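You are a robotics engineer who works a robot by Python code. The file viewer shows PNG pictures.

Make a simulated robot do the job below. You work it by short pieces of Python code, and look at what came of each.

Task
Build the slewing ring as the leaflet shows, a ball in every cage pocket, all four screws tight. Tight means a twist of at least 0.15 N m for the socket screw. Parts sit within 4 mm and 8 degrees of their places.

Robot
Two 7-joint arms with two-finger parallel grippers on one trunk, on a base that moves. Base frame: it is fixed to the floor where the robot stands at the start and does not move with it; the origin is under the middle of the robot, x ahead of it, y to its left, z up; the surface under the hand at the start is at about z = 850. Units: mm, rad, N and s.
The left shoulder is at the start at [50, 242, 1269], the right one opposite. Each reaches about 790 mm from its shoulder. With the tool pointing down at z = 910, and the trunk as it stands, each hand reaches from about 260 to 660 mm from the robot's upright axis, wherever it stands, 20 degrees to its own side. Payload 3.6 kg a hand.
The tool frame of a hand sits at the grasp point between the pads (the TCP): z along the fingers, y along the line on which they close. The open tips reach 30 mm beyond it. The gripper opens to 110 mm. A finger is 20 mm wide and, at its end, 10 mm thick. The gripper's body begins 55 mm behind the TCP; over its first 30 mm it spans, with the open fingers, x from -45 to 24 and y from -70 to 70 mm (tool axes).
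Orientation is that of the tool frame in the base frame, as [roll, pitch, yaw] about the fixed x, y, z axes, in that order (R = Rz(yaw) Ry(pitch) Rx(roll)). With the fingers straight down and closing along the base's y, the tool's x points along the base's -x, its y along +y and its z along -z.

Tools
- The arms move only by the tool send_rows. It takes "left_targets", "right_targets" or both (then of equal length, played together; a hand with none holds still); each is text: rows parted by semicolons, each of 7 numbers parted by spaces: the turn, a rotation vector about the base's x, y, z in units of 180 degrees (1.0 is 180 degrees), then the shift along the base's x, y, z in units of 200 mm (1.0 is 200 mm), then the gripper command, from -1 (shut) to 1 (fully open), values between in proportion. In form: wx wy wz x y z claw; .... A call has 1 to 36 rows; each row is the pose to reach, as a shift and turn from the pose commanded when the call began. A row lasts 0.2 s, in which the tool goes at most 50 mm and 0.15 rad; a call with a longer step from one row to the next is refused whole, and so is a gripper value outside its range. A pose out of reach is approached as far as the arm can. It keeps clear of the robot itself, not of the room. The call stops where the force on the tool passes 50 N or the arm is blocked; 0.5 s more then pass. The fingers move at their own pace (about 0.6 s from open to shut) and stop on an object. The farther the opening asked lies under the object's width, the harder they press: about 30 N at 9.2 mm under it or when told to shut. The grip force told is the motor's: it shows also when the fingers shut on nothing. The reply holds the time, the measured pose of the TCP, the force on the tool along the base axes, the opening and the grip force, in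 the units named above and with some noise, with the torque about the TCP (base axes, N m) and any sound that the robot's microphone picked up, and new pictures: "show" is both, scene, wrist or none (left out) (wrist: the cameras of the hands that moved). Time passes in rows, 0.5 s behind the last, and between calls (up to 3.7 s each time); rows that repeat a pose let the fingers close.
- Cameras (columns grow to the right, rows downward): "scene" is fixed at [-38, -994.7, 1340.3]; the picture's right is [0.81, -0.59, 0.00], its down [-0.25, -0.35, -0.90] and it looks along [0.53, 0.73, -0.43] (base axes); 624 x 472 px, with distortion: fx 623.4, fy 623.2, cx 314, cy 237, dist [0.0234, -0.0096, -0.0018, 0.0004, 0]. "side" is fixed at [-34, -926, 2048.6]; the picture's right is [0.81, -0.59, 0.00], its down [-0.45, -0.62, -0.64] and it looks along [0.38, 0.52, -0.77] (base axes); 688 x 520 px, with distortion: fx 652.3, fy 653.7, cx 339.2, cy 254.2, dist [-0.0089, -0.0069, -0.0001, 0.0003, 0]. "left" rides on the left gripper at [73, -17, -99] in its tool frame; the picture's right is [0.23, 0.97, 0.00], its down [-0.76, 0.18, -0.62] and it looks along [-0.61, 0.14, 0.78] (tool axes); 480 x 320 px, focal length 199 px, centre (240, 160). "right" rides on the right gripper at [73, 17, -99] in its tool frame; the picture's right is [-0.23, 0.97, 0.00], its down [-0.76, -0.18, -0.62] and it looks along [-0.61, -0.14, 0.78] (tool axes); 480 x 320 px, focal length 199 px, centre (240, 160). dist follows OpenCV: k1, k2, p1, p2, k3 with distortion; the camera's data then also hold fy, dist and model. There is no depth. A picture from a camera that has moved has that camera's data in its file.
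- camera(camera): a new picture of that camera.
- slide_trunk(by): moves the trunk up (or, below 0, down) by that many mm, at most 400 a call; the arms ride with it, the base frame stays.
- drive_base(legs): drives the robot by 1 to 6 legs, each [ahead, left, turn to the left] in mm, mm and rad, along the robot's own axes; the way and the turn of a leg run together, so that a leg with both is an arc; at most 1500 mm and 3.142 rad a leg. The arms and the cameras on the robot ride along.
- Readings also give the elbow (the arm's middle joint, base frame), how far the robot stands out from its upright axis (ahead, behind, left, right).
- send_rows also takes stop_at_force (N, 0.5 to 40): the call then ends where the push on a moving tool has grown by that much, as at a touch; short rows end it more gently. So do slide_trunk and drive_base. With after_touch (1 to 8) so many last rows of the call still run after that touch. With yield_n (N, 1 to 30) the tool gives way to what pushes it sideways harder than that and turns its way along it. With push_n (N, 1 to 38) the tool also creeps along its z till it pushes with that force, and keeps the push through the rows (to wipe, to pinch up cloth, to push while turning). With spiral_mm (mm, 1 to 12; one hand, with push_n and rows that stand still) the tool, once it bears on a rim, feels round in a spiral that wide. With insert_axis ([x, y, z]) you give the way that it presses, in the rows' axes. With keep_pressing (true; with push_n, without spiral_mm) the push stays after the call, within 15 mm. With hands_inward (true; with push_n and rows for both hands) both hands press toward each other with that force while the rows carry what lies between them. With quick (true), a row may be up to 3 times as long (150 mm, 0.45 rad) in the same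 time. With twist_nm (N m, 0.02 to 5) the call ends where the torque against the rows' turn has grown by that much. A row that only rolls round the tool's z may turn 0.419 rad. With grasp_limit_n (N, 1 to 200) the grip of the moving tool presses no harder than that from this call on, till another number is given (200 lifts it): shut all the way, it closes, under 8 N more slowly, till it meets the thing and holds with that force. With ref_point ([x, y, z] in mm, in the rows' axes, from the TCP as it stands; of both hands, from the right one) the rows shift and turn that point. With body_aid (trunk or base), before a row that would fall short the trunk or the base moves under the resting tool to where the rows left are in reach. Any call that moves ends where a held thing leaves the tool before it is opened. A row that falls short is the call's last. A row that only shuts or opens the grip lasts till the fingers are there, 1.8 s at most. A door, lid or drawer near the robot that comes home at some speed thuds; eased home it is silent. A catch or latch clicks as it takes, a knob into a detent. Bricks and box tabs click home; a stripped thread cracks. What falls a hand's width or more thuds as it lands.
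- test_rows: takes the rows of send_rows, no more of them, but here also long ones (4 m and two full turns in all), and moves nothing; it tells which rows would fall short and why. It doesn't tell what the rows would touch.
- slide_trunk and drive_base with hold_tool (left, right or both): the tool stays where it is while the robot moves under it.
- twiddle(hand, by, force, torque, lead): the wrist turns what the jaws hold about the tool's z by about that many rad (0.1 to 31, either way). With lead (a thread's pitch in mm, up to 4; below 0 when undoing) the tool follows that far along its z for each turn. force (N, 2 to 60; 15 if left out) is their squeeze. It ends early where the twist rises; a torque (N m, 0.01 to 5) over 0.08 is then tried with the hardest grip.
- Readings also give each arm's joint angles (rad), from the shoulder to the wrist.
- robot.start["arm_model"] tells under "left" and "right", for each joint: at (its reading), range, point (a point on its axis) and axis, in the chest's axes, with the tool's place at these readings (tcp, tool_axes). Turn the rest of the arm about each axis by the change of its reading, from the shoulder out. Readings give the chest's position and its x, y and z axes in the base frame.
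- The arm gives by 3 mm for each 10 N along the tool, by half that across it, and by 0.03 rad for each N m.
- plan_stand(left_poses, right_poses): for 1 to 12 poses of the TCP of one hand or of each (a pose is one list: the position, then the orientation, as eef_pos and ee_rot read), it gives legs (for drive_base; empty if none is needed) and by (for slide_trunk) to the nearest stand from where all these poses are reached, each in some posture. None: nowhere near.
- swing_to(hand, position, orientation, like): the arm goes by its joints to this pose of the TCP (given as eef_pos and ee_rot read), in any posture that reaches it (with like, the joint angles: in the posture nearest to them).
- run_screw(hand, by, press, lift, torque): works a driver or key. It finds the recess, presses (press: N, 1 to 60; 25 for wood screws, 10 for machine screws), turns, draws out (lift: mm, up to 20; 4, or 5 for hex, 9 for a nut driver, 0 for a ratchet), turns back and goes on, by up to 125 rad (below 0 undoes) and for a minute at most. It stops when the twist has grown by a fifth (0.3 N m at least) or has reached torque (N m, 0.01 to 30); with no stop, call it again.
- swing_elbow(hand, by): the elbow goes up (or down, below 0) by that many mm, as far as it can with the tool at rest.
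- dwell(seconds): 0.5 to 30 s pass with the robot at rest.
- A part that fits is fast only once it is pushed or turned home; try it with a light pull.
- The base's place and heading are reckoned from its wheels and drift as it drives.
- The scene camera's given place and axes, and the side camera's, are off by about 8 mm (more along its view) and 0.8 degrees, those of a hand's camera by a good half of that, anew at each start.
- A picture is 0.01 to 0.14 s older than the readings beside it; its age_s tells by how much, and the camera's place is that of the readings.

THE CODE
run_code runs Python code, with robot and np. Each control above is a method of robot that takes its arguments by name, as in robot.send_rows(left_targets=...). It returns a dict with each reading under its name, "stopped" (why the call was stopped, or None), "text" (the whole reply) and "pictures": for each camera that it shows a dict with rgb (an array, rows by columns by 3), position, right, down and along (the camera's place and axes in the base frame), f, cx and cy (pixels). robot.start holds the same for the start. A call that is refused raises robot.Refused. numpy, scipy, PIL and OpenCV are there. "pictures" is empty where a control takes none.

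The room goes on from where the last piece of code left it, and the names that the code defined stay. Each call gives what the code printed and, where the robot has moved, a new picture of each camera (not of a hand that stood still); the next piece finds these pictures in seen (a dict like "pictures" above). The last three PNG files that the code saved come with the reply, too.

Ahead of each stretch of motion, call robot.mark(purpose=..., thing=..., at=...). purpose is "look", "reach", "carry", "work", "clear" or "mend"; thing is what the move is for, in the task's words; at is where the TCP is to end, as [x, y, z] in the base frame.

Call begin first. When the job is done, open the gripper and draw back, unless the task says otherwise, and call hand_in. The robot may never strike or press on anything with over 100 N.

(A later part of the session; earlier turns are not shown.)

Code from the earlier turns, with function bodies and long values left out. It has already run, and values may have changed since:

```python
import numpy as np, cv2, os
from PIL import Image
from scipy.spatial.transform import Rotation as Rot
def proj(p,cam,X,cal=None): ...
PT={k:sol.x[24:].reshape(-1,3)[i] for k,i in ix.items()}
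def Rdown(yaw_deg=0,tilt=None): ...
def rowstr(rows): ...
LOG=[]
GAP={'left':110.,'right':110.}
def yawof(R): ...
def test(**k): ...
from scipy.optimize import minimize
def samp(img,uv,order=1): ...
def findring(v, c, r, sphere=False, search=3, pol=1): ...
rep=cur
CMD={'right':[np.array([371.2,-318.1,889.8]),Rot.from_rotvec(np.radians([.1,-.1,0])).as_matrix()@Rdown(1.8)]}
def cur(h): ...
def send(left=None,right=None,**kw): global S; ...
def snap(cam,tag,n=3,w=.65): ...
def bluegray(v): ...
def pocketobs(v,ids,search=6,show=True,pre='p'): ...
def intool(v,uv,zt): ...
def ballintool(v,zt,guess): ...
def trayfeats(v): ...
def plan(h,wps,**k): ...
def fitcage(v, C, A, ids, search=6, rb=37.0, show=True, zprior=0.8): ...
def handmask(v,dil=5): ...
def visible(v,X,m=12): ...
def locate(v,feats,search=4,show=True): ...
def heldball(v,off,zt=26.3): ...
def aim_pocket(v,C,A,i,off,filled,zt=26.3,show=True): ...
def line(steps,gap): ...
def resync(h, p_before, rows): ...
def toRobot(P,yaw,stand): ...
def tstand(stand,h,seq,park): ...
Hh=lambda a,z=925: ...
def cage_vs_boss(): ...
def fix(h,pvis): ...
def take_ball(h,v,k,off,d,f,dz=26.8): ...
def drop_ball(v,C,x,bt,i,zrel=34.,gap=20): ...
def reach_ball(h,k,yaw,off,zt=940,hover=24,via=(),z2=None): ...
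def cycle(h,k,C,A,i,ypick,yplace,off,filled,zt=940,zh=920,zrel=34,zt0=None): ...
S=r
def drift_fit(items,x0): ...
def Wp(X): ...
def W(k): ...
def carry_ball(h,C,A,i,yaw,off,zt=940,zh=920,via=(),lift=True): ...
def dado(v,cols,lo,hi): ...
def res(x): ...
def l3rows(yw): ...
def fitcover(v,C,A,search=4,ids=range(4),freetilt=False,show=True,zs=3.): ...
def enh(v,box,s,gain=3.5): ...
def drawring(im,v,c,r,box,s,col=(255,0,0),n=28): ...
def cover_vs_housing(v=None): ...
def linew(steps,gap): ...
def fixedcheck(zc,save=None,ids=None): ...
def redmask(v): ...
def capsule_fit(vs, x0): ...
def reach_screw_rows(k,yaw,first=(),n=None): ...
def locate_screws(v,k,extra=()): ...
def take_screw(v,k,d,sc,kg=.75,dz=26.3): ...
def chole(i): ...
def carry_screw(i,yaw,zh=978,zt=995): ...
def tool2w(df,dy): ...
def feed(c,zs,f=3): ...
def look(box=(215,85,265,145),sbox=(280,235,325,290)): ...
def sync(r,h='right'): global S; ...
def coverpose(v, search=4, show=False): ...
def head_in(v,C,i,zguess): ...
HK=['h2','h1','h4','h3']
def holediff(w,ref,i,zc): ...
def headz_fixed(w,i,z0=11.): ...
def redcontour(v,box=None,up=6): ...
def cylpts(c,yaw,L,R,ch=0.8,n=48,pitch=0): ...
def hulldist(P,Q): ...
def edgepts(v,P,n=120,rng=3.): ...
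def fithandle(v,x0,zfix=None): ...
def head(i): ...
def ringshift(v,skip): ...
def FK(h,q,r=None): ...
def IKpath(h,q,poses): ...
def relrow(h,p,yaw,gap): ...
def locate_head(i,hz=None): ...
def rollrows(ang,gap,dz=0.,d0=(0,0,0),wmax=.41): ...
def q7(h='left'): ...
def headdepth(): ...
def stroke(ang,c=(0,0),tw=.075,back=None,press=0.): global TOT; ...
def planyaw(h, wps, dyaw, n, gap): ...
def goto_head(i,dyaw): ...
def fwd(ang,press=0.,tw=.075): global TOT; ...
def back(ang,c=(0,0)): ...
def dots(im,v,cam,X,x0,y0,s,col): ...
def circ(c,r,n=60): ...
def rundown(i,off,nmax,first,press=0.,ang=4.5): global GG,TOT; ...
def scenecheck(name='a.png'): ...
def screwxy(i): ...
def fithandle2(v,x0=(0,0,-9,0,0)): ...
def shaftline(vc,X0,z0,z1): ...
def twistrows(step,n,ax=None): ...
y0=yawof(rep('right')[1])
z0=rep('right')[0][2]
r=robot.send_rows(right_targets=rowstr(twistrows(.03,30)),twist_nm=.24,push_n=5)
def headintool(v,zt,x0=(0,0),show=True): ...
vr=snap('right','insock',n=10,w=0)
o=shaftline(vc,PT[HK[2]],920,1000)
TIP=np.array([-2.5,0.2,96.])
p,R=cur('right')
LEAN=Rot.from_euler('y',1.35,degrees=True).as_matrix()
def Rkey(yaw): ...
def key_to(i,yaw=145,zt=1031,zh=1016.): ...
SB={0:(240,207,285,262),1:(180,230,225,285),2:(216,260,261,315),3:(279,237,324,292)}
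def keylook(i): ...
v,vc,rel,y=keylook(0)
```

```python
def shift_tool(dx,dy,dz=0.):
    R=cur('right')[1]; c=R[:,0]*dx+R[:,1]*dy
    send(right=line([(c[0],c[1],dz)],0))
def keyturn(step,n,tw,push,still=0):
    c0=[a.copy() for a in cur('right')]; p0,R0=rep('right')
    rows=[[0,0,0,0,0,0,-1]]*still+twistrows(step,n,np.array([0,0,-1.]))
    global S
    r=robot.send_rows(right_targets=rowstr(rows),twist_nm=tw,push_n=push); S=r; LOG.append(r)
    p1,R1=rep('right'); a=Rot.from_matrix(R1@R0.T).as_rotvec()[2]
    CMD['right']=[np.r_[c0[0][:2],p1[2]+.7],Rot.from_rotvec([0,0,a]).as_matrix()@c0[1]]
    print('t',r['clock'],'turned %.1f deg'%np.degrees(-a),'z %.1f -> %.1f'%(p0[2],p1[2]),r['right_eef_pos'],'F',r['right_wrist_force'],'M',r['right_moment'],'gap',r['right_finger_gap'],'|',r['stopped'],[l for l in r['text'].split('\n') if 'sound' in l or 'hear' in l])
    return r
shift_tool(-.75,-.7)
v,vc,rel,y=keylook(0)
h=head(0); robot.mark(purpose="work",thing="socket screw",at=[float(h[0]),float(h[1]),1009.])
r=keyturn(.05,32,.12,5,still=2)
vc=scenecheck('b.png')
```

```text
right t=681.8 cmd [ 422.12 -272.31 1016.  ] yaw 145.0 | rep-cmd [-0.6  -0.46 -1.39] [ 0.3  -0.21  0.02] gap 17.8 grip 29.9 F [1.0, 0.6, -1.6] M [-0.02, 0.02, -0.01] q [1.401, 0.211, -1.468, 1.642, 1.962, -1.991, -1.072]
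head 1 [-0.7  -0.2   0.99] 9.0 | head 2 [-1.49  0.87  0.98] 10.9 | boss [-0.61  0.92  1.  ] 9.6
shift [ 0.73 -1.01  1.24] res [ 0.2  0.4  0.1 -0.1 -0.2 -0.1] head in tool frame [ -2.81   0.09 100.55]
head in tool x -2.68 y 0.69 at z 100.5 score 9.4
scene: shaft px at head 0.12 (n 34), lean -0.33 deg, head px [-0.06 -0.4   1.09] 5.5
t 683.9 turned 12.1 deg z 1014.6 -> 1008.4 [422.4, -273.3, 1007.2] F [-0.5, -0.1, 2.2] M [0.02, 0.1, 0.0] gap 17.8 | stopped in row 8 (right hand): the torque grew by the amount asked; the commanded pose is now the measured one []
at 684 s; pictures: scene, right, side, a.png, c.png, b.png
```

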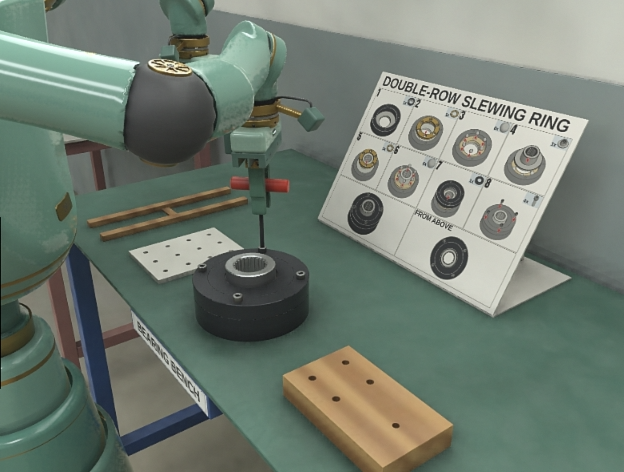

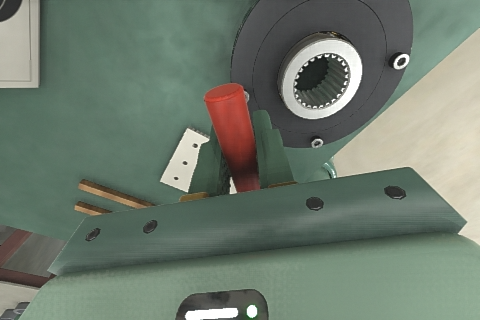

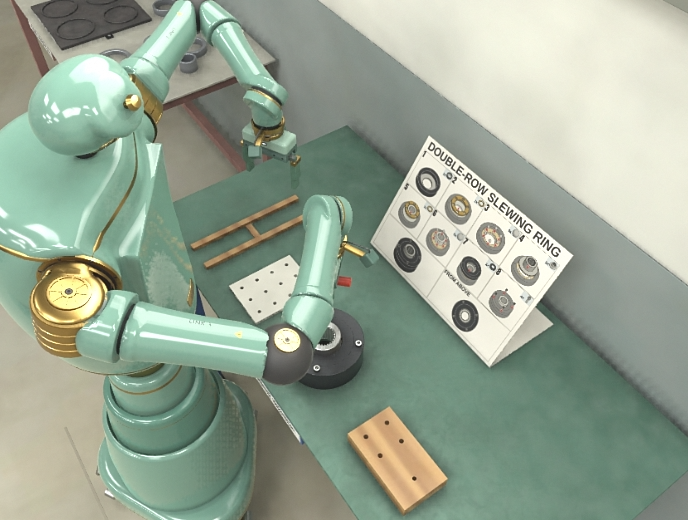

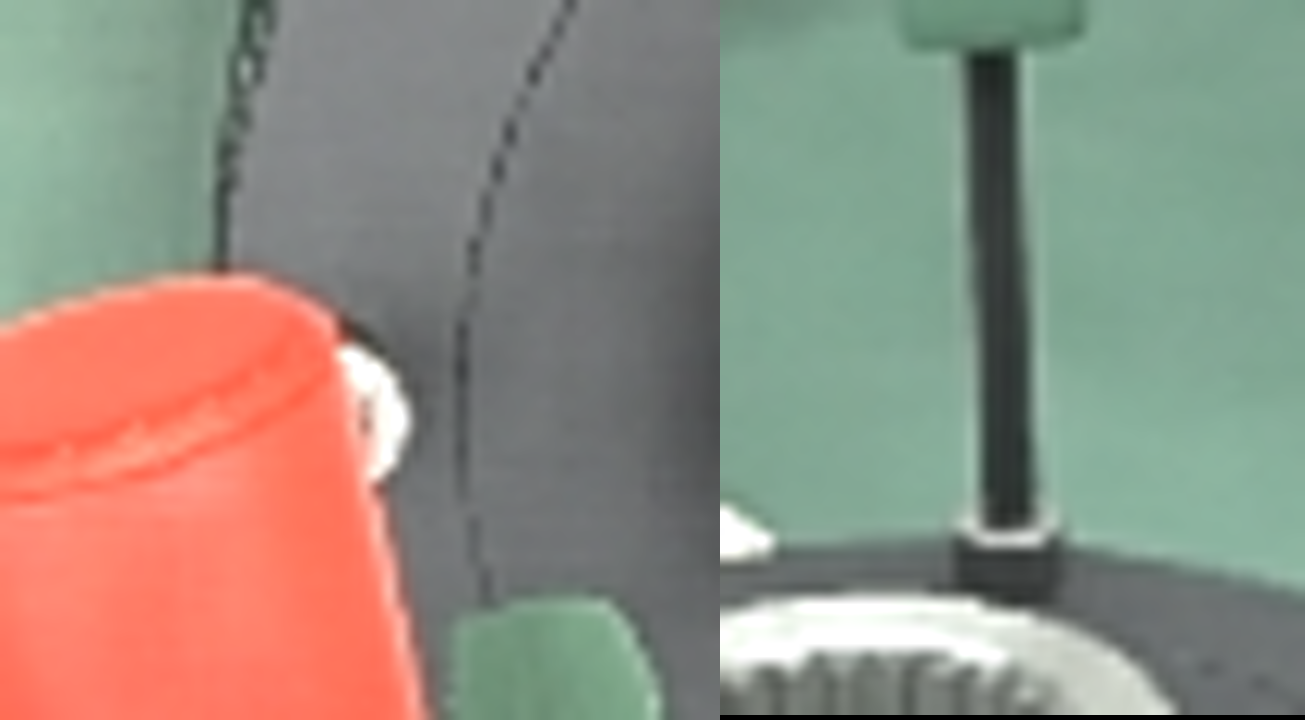

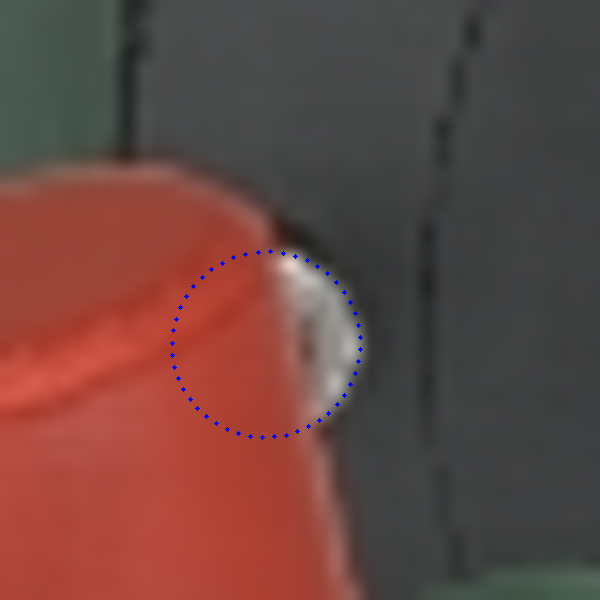

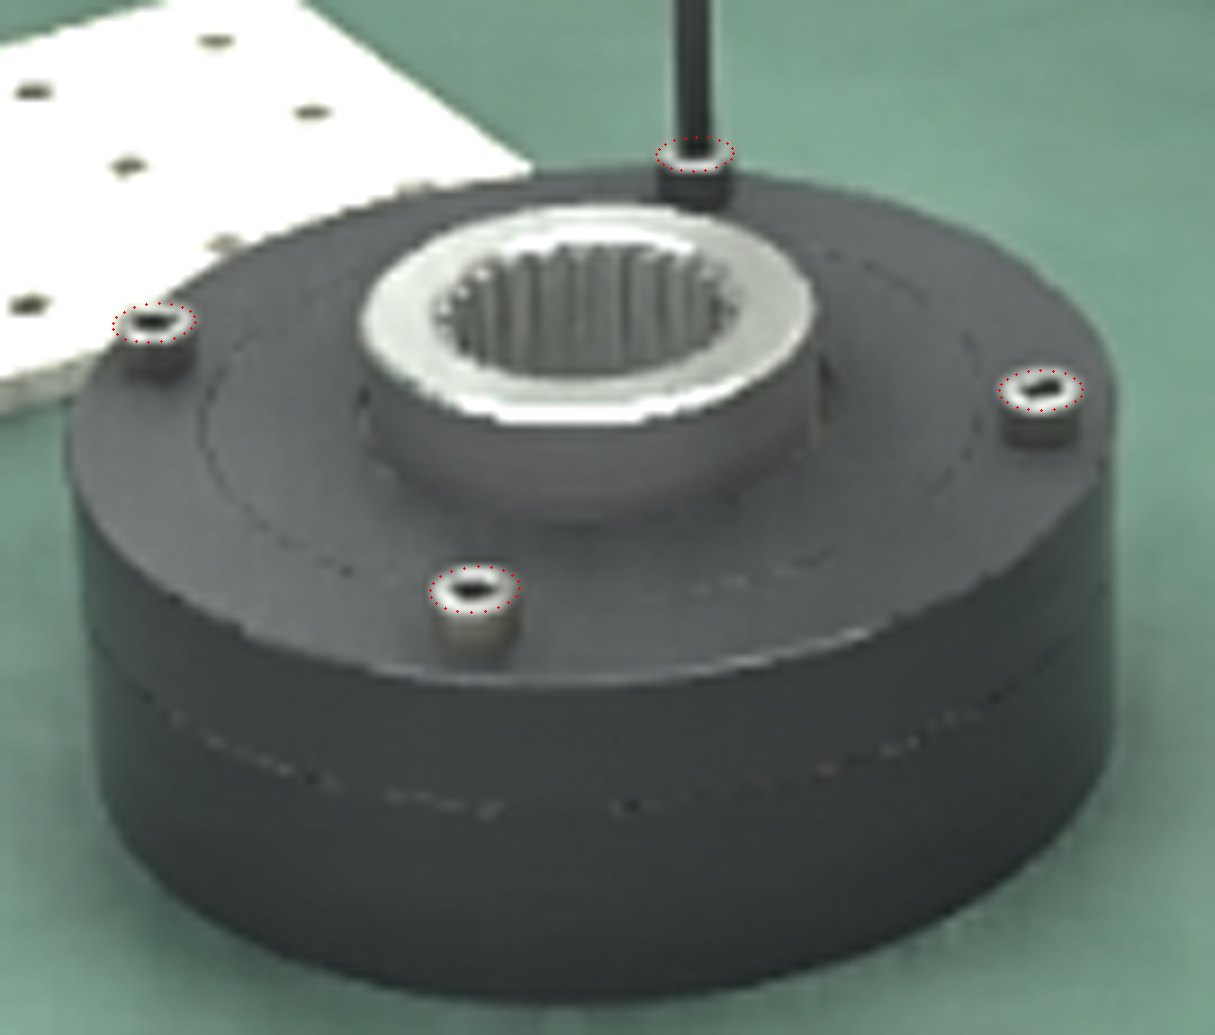

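```python
r=keyturn(.025,36,.3,4)
vc=scenecheck('b.png')
```

```text
t 685.2 turned 3.1 deg z 1008.4 -> 1007.8 [422.5, -273.5, 1007.2] F [-0.4, -0.6, 1.5] M [0.02, 0.04, 0.02] gap 17.8 | stopped in row 4 (right hand): the torque grew by the amount asked; the commanded pose is now the measured one []
at 685 s; pictures: scene, side, b.png
```

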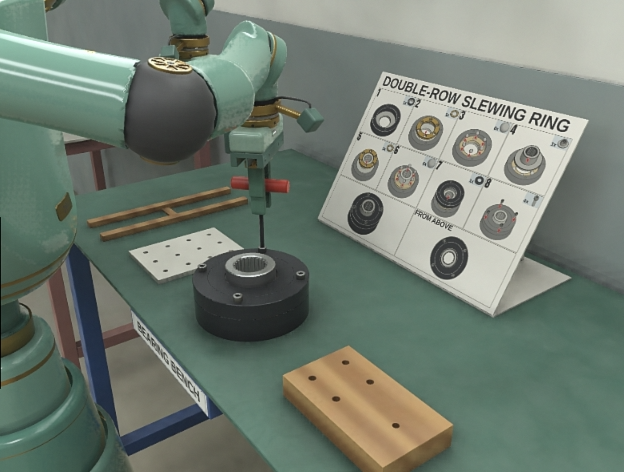

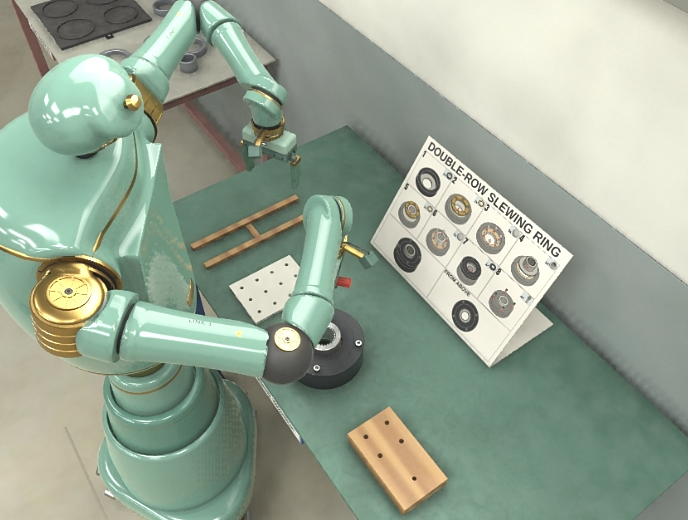

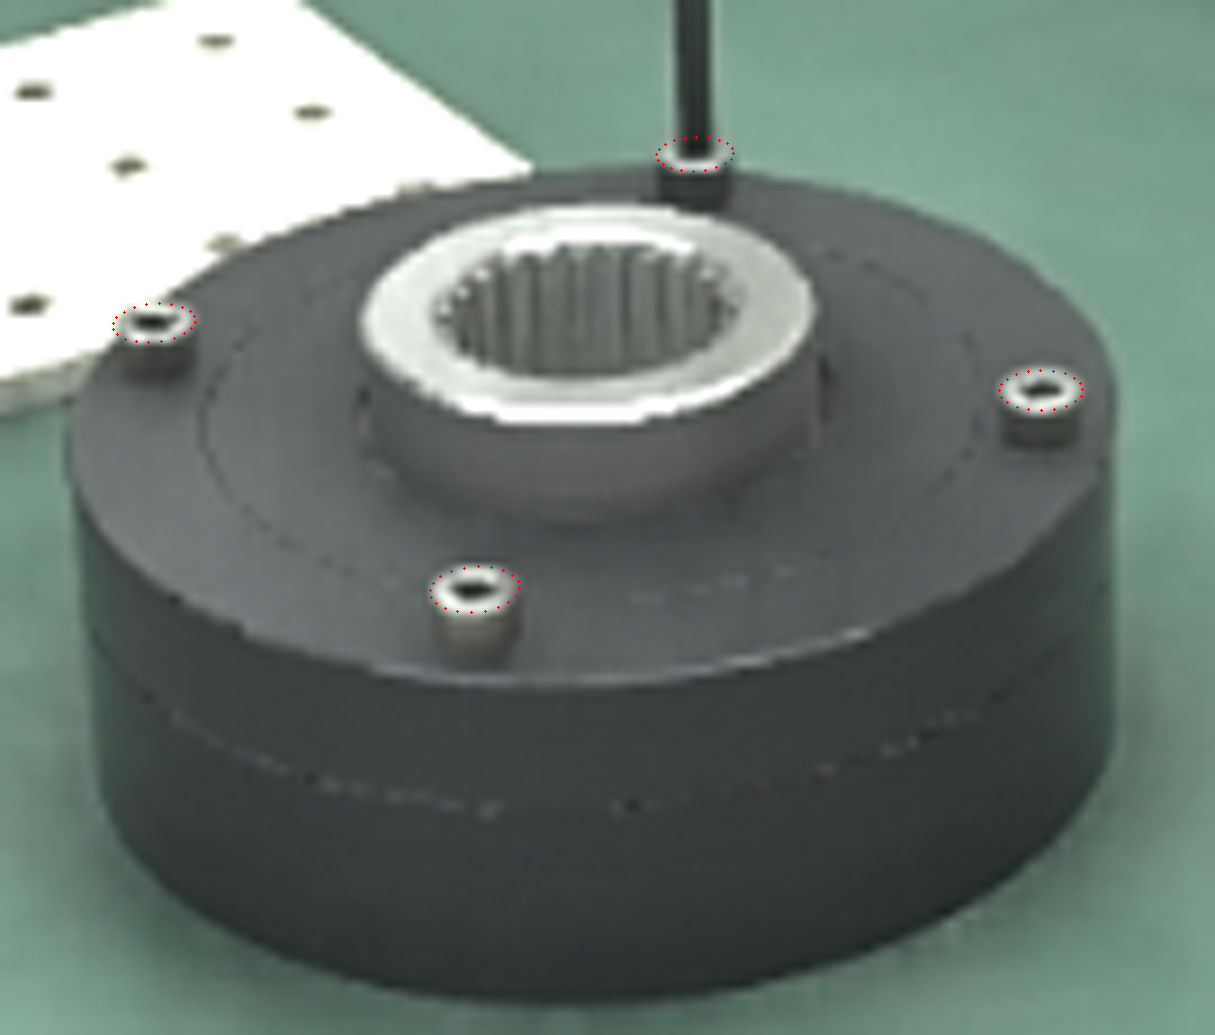

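```python
CMD['right'][0][:2]=screwxy(0)-(cur('right')[1]@TIP)[:2]; CMD['right'][0][2]=1008.6
key_to(1,zt=1029,zh=1016.5)
v,vc,rel,y=keylook(1)
```

```text
right t=686.4 cmd [ 422.33 -273.4  1017.6 ] yaw 131.0 | rep-cmd [-0.06  1.82 -1.26] [ 0.38  0.2  -0.13] gap 17.8 grip 30.3 F [0.4, 0.4, -0.1] M [0.01, 0.02, 0.01] q [1.44, 0.202, -1.506, 1.623, 1.983, -1.957, -0.84]
right t=688.3 cmd [ 320.42 -269.73 1016.5 ] yaw 145.0 | rep-cmd [-0.14  3.59 -0.41] [ 0.19  0.13 -0.25] gap 17.8 grip 29.5 F [0.5, 0.0, -1.3] M [0.0, -0.03, -0.02] q [1.424, 0.417, -1.555, 2.087, 1.974, -1.963, -0.826]
boss [-1.41  4.26  0.99] 6.0
Traceback (most recent call last):
  File "code129", line 3, in <module>
    v,vc,rel,y=keylook(1)
               ~~~~~~~^^^
  File "code126", line 19, in keylook
    v,vc=look(box=(215,60,275,120),sbox=SB[i]); d,rel=ringshift(v,i); y=headintool(v,rel[2])
                                                      ~~~~~~~~~^^^^^
  File "code104", line 14, in ringshift
    s=least_squares(lambda t:np.r_[((proj(v,'right',X-t)-U)/.3).ravel(),t/[3,3,1.]],np.zeros(3),loss='soft_l1'); d=s.x
  File "code104", line 14, in <lambda>
    s=least_squares(lambda t:np.r_[((proj(v,'right',X-t)-U)/.3).ravel(),t/[3,3,1.]],np.zeros(3),loss='soft_l1'); d=s.x
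                                                    ~^~
ValueError: operands could not be broadcast together with shapes (0,) (3,)
at 688 s; pictures: scene, right, side, a.png
```

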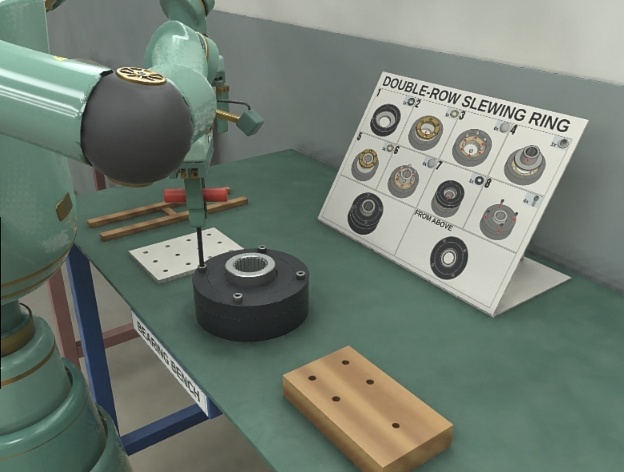

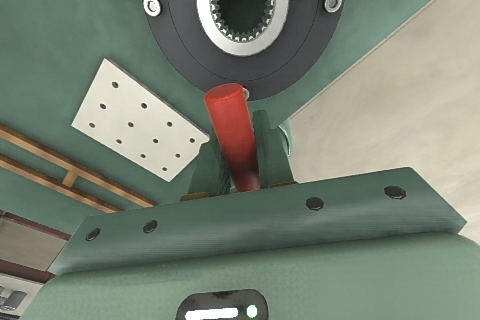

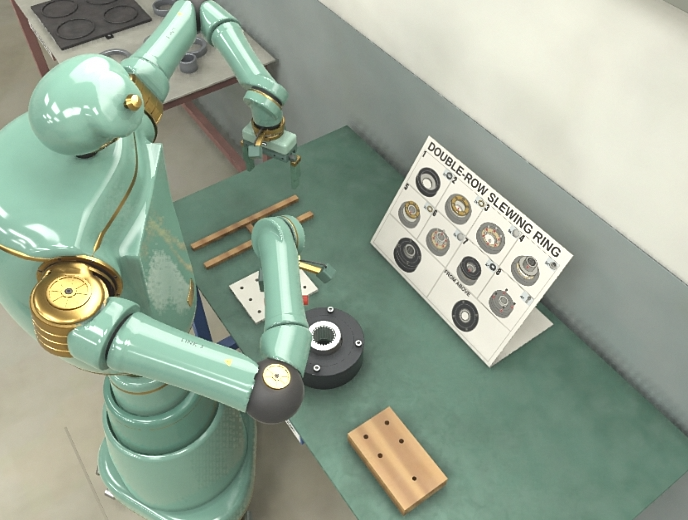

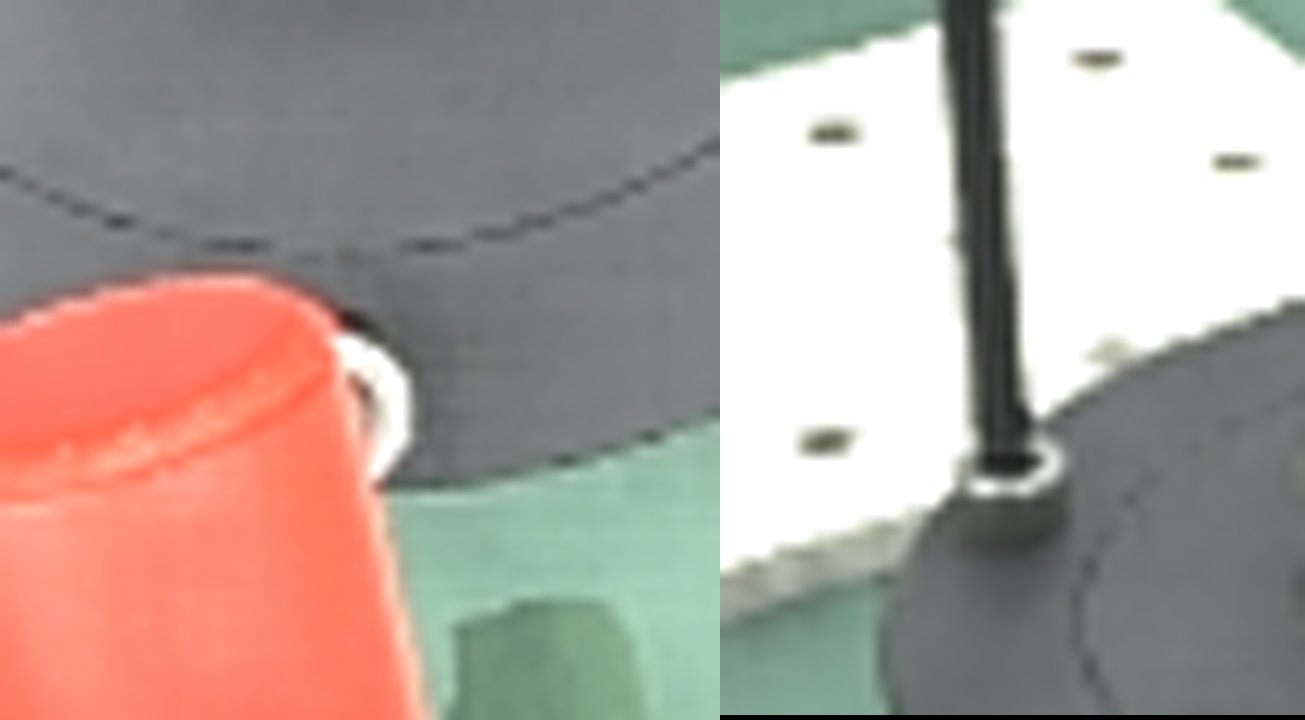

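```python
def keylook(i,zt=101.3):
    v,vc=look(box=(215,60,275,120),sbox=SB[i]); y=headintool(v,zt,x0=(-2.5,0))
    o=shaftline(vc,PT[HK[i]],925,975); o=o[(o[:,2]>3.4)&(o[:,2]<5.6)]
    w=np.ones(len(o))
    for _ in range(5): pf=np.polyfit(o[:,0]-915,o[:,1],1,w=w); w=1/np.maximum(abs(np.polyval(pf,o[:,0]-915)-o[:,1]),.12)**.5
    X=np.r_[PT[HK[i]][:2],PT[HK[i]][2]+30.3]; uv,xx,s=findring(vc,X,3.2,False,2.5,pol=1)
    print('scene: shaft px at head %.2f (n %d), lean %.2f deg, head px'%(pf[1],len(o),np.degrees(pf[0]*1.4)),xx,round(s,1))
    return v,vc,y
v,vc,y=keylook(1)
```

```text
head in tool x -2.30 y 1.23 at z 101.3 score 9.2
scene: shaft px at head -0.49 (n 34), lean 0.79 deg, head px [-0.01 -0.15  1.09] 7.2
at 688 s; pictures: a.png, c.png
```

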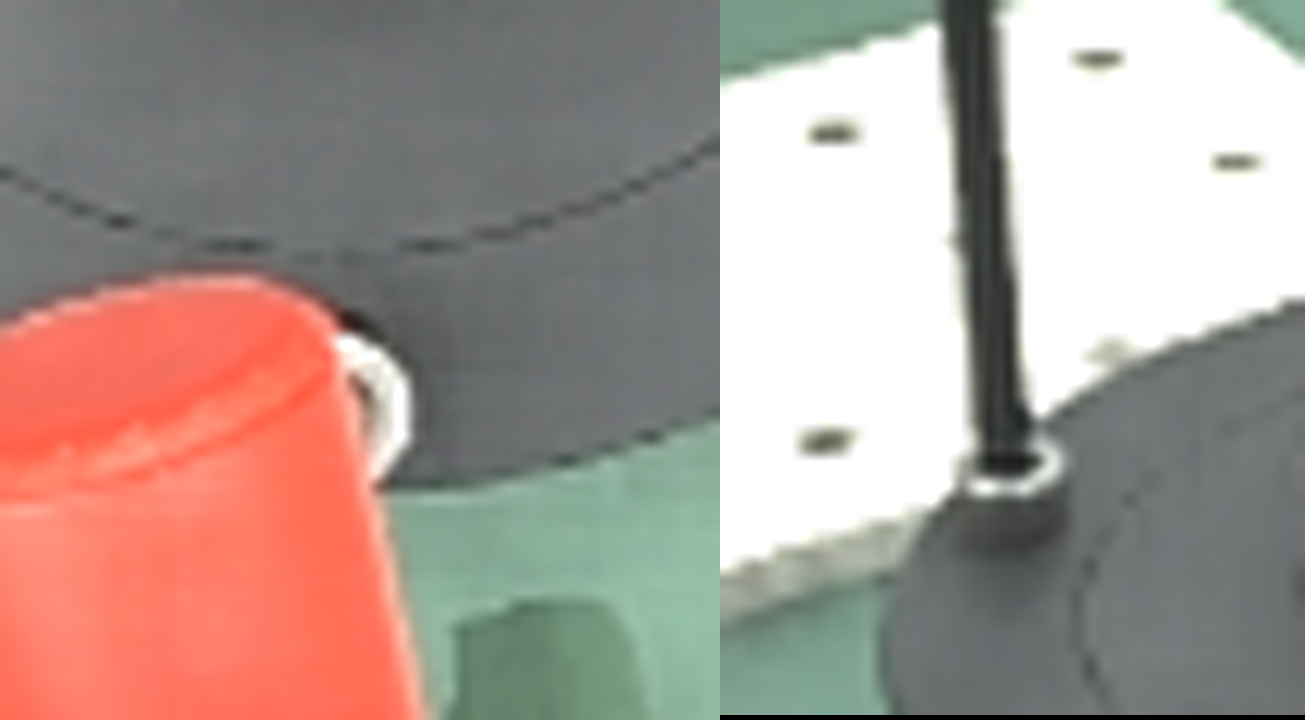

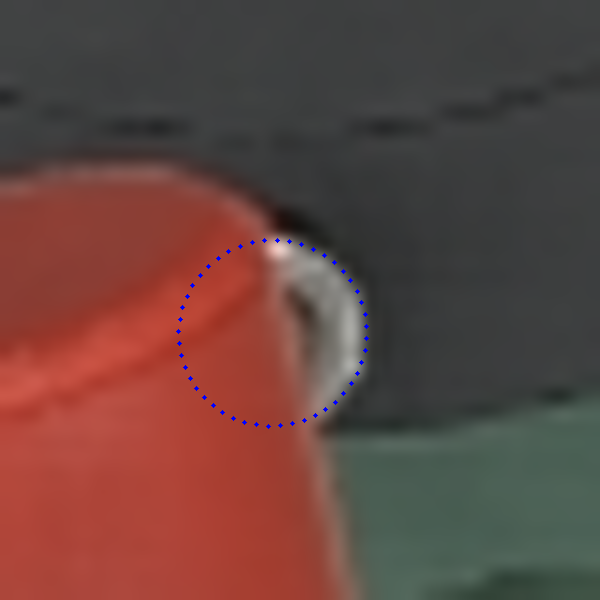

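```python
shift_tool(.5,.7)
h=head(1); robot.mark(purpose="work",thing="socket screw",at=[float(h[0]),float(h[1]),1009.])
r=keyturn(.05,32,.12,5,still=2)
print(r['text'][-300:])
if r['stopped'] and rep('right')[0][2]<1010.5:
    r=send(right=twistrows(.02,3,np.array([0,0,-1.]))+[twistrows(.02,3,np.array([0,0,-1.]))[-1]]*2,twist_nm=.55)
    print([l for l in r['text'].split('\n') if l.startswith(('right_m','right_w','stop','sound'))])
vc=scenecheck('b.png')
```

```text
right t=688.7 cmd [ 320.43 -270.59 1016.5 ] yaw 145.0 | rep-cmd [ 2.59  1.66 -0.52] [ 0.23  0.07 -0.18] gap 17.8 grip 30.1 F [-0.2, -0.1, -0.3] M [-0.02, -0.03, 0.02] q [1.426, 0.419, -1.553, 2.084, 1.976, -1.963, -0.829]
t 691.5 turned 22.4 deg z 1016.0 -> 1007.7 [322.0, -270.6, 1008.4] F [-0.4, 0.7, 0.3] M [0.0, 0.06, 0.02] gap 17.8 | stopped in row 12 (right hand): the torque grew by the amount asked; the commanded pose is now the measured one []
-31.3, -0.603]
stands out: [432.0, 318.0, 605.0, 396.0]
chest position: [92.4, -47.4, 1269.6]
chest axes: [[0.8196, -0.5668, -0.0834], [0.5688, 0.8225, -0.0001], [0.0687, -0.0474, 0.9965]]
stopped in row 12 (right hand): the torque grew by the amount asked; the commanded pose is now the measured one
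right t=693.4 cmd [ 320.43 -270.59 1008.4 ] yaw 119.1 | rep-cmd [-0.57  1.33 -0.13] [0.32 0.23 0.17] gap 17.8 grip 30.0 F [-1.7, 0.3, 1.7] M [-0.01, -0.04, 0.3] q [1.47, 0.412, -1.621, 2.07, 1.951, -1.885, -0.421]
['right_wrist_force: [-1.7, 0.3, 1.7]', 'right_mean force: [-1.44, 0.06, 1.16]', 'right_moment: [-0.01, -0.04, 0.3]']
at 693 s; pictures: scene, right, side, b.png
```

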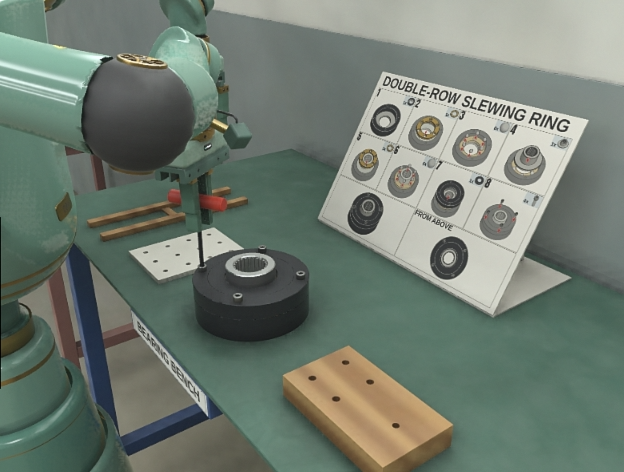

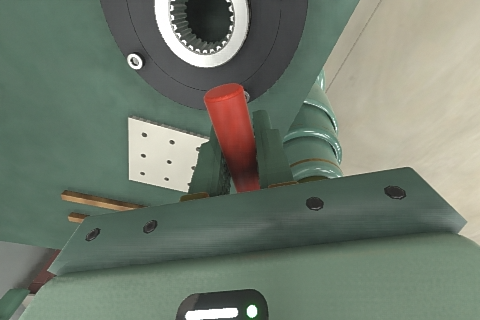

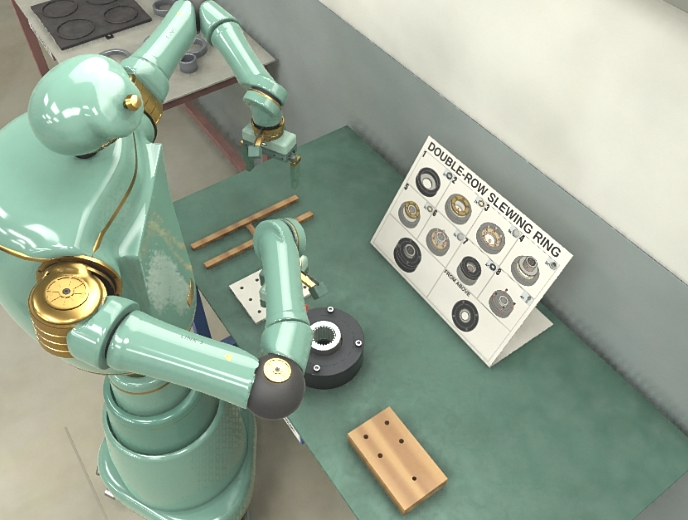

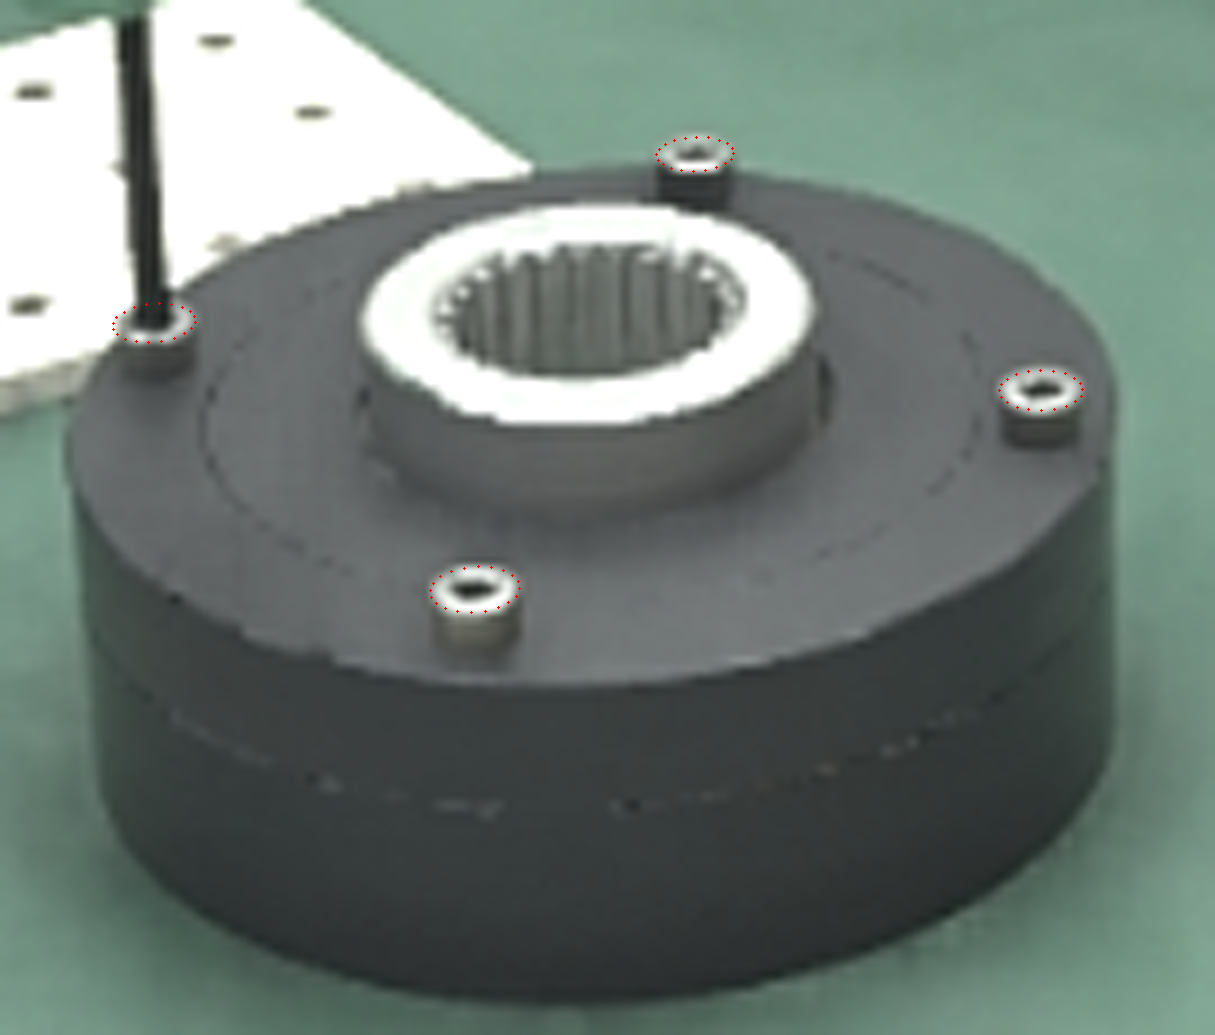

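```python
def key_out(ub=.06):
    p,R=cur('right'); robot.mark(purpose="clear",thing="hex key",at=[float(p[0]),float(p[1]),float(p[2]+10)])
    u=[0,0,ub/np.pi]
    r=send(right=[[*u,0,0,0,-1],[*u,0,0,2/200,-1],[*u,0,0,5/200,-1],[*u,0,0,9/200,-1]],stop_at_force=12)
    assert not r['stopped']
def key_over(i,yaw=145,zt=1031,zh=1016.5):
    p,R=cur('right'); Rn=Rkey(yaw); t=screwxy(i)-(Rn@TIP)[:2]
    robot.mark(purpose="carry",thing="hex key",at=[float(t[0]),float(t[1]),zh])
    rows=plan('right',[(np.r_[p[:2],zt],None,0,8),(np.r_[t,zt],Rn,0,8),(np.r_[t,zh],Rn,0)],v=26,w=.135)
    tt=test(right=rows); assert tt=='every row is in reach',tt
    send(right=rows)
CMD['right'][0][:2]=screwxy(1)-(cur('right')[1]@TIP)[:2]
key_out(); key_over(3)
v,vc,y=keylook(3)
```

```text
right t=694.6 cmd [ 320.4  -269.87 1017.4 ] yaw 122.6 | rep-cmd [1.24 1.26 0.25] [ 0.38  0.22 -0.45] gap 17.8 grip 30.5 F [0.5, -0.3, -0.5] M [-0.01, 0.03, 0.01] q [1.489, 0.412, -1.611, 2.077, 1.981, -1.895, -0.459]
right t=696.8 cmd [ 418.75 -375.01 1016.5 ] yaw 145.0 | rep-cmd [ 1.11  1.39 -0.37] [ 0.43  0.37 -0.14] gap 17.8 grip 30.2 F [-1.0, 0.0, -1.1] M [0.02, -0.04, -0.04] q [1.405, 0.393, -1.424, 1.566, 1.972, -1.965, -1.34]
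head in tool x -3.85 y 1.75 at z 101.3 score 10.0
scene: shaft px at head 0.59 (n 34), lean 0.66 deg, head px [-0.15  0.18  0.73] 7.4
at 697 s; pictures: scene, right, side, a.png, c.png
```

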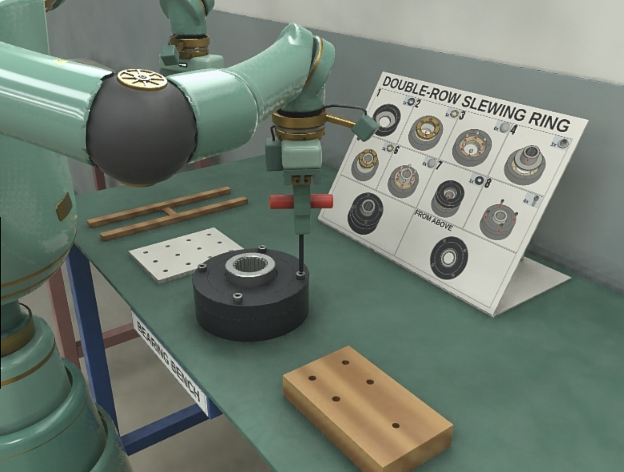

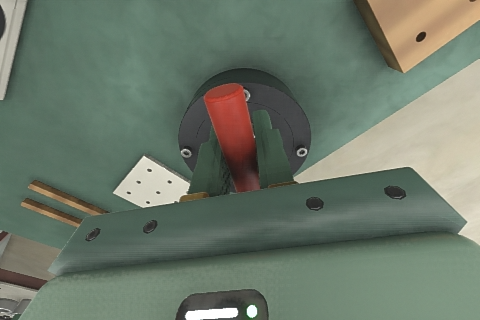

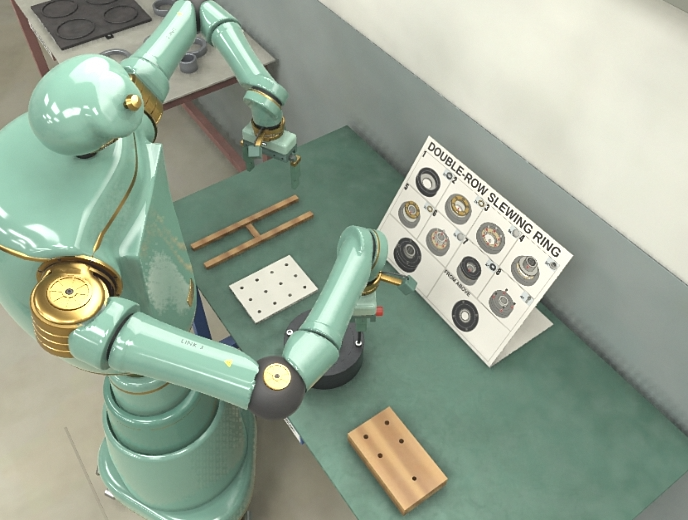

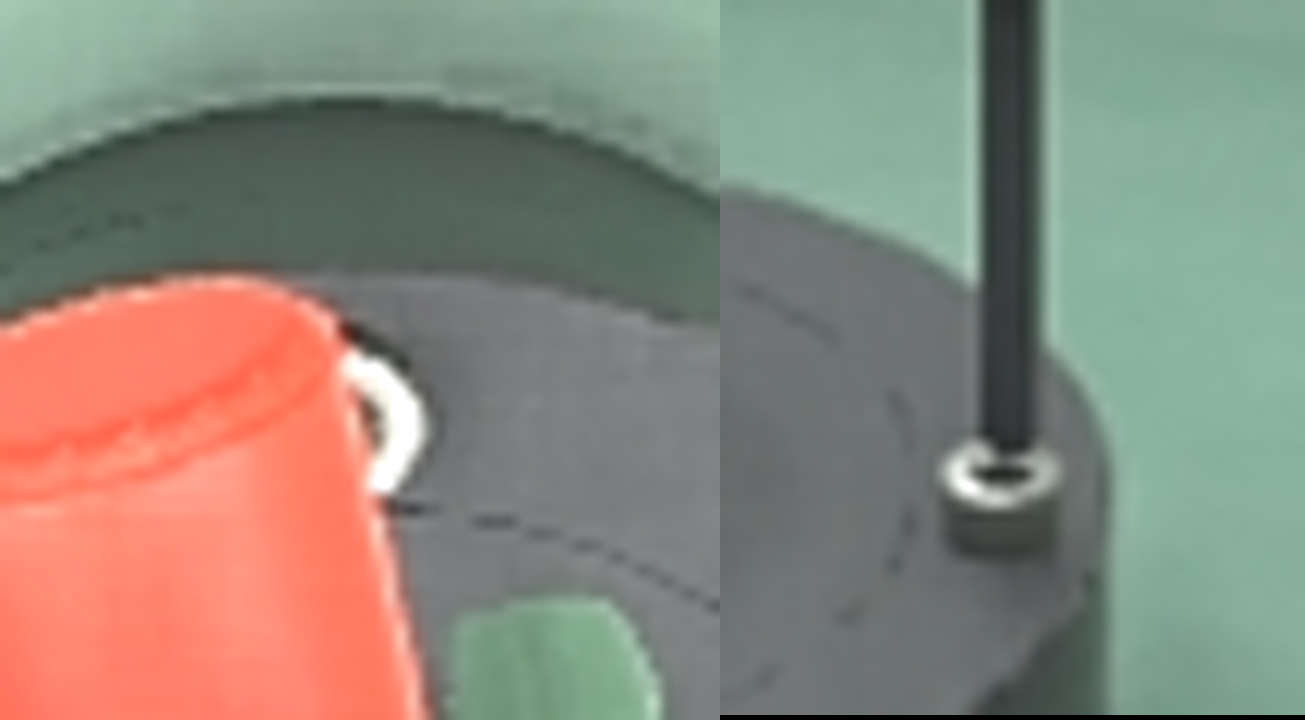

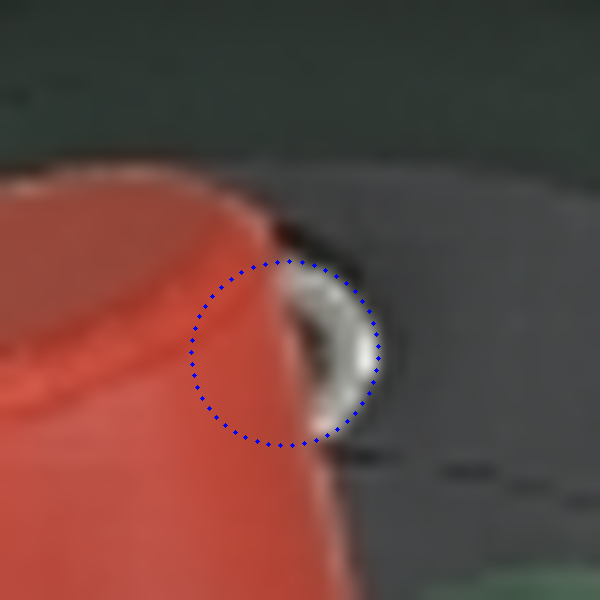

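```python
shift_tool(-.95,1.25)
v,vc,y=keylook(3)
h=head(3); robot.mark(purpose="work",thing="socket screw",at=[float(h[0]),float(h[1]),1009.])
r=keyturn(.05,32,.12,5,still=2)
if r['stopped'] and rep('right')[0][2]<1010.5:
    rows=twistrows(.021,3,np.array([0,0,-1.]))
    r=send(right=rows+[rows[-1]],twist_nm=.55)
vc=scenecheck('b.png')
```

```text
right t=697.3 cmd [ 417.26 -375.48 1016.5 ] yaw 145.0 | rep-cmd [ 1.42  0.23 -0.85] [ 0.47  0.35 -0.12] gap 17.8 grip 30.4 F [0.4, -0.6, -0.9] M [-0.03, 0.03, 0.02] q [1.405, 0.4, -1.424, 1.573, 1.974, -1.965, -1.339]
head in tool x -3.21 y 0.13 at z 101.3 score 8.7
scene: shaft px at head 0.31 (n 34), lean -0.30 deg, head px [0.22 0.05 0.93] 6.7
t 699.6 turned 15.2 deg z 1015.7 -> 1007.9 [419.8, -376.4, 1008.0] F [-1.2, 1.0, 1.1] M [0.05, 0.05, 0.03] gap 17.8 | stopped in row 9 (right hand): the torque grew by the amount asked; the commanded pose is now the measured one []
right t=700.4 cmd [ 417.26 -375.48 1008.59] yaw 126.2 | rep-cmd [-0.57  1.2  -1.01] [ 0.2  -0.13  0.48] gap 17.8 grip 30.2 F [-0.1, 0.2, 1.1] M [0.01, -0.05, 0.27] q [1.421, 0.4, -1.471, 1.574, 1.953, -1.913, -1.038]
at 700 s; pictures: scene, right, side, a.png, c.png, b.png
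```

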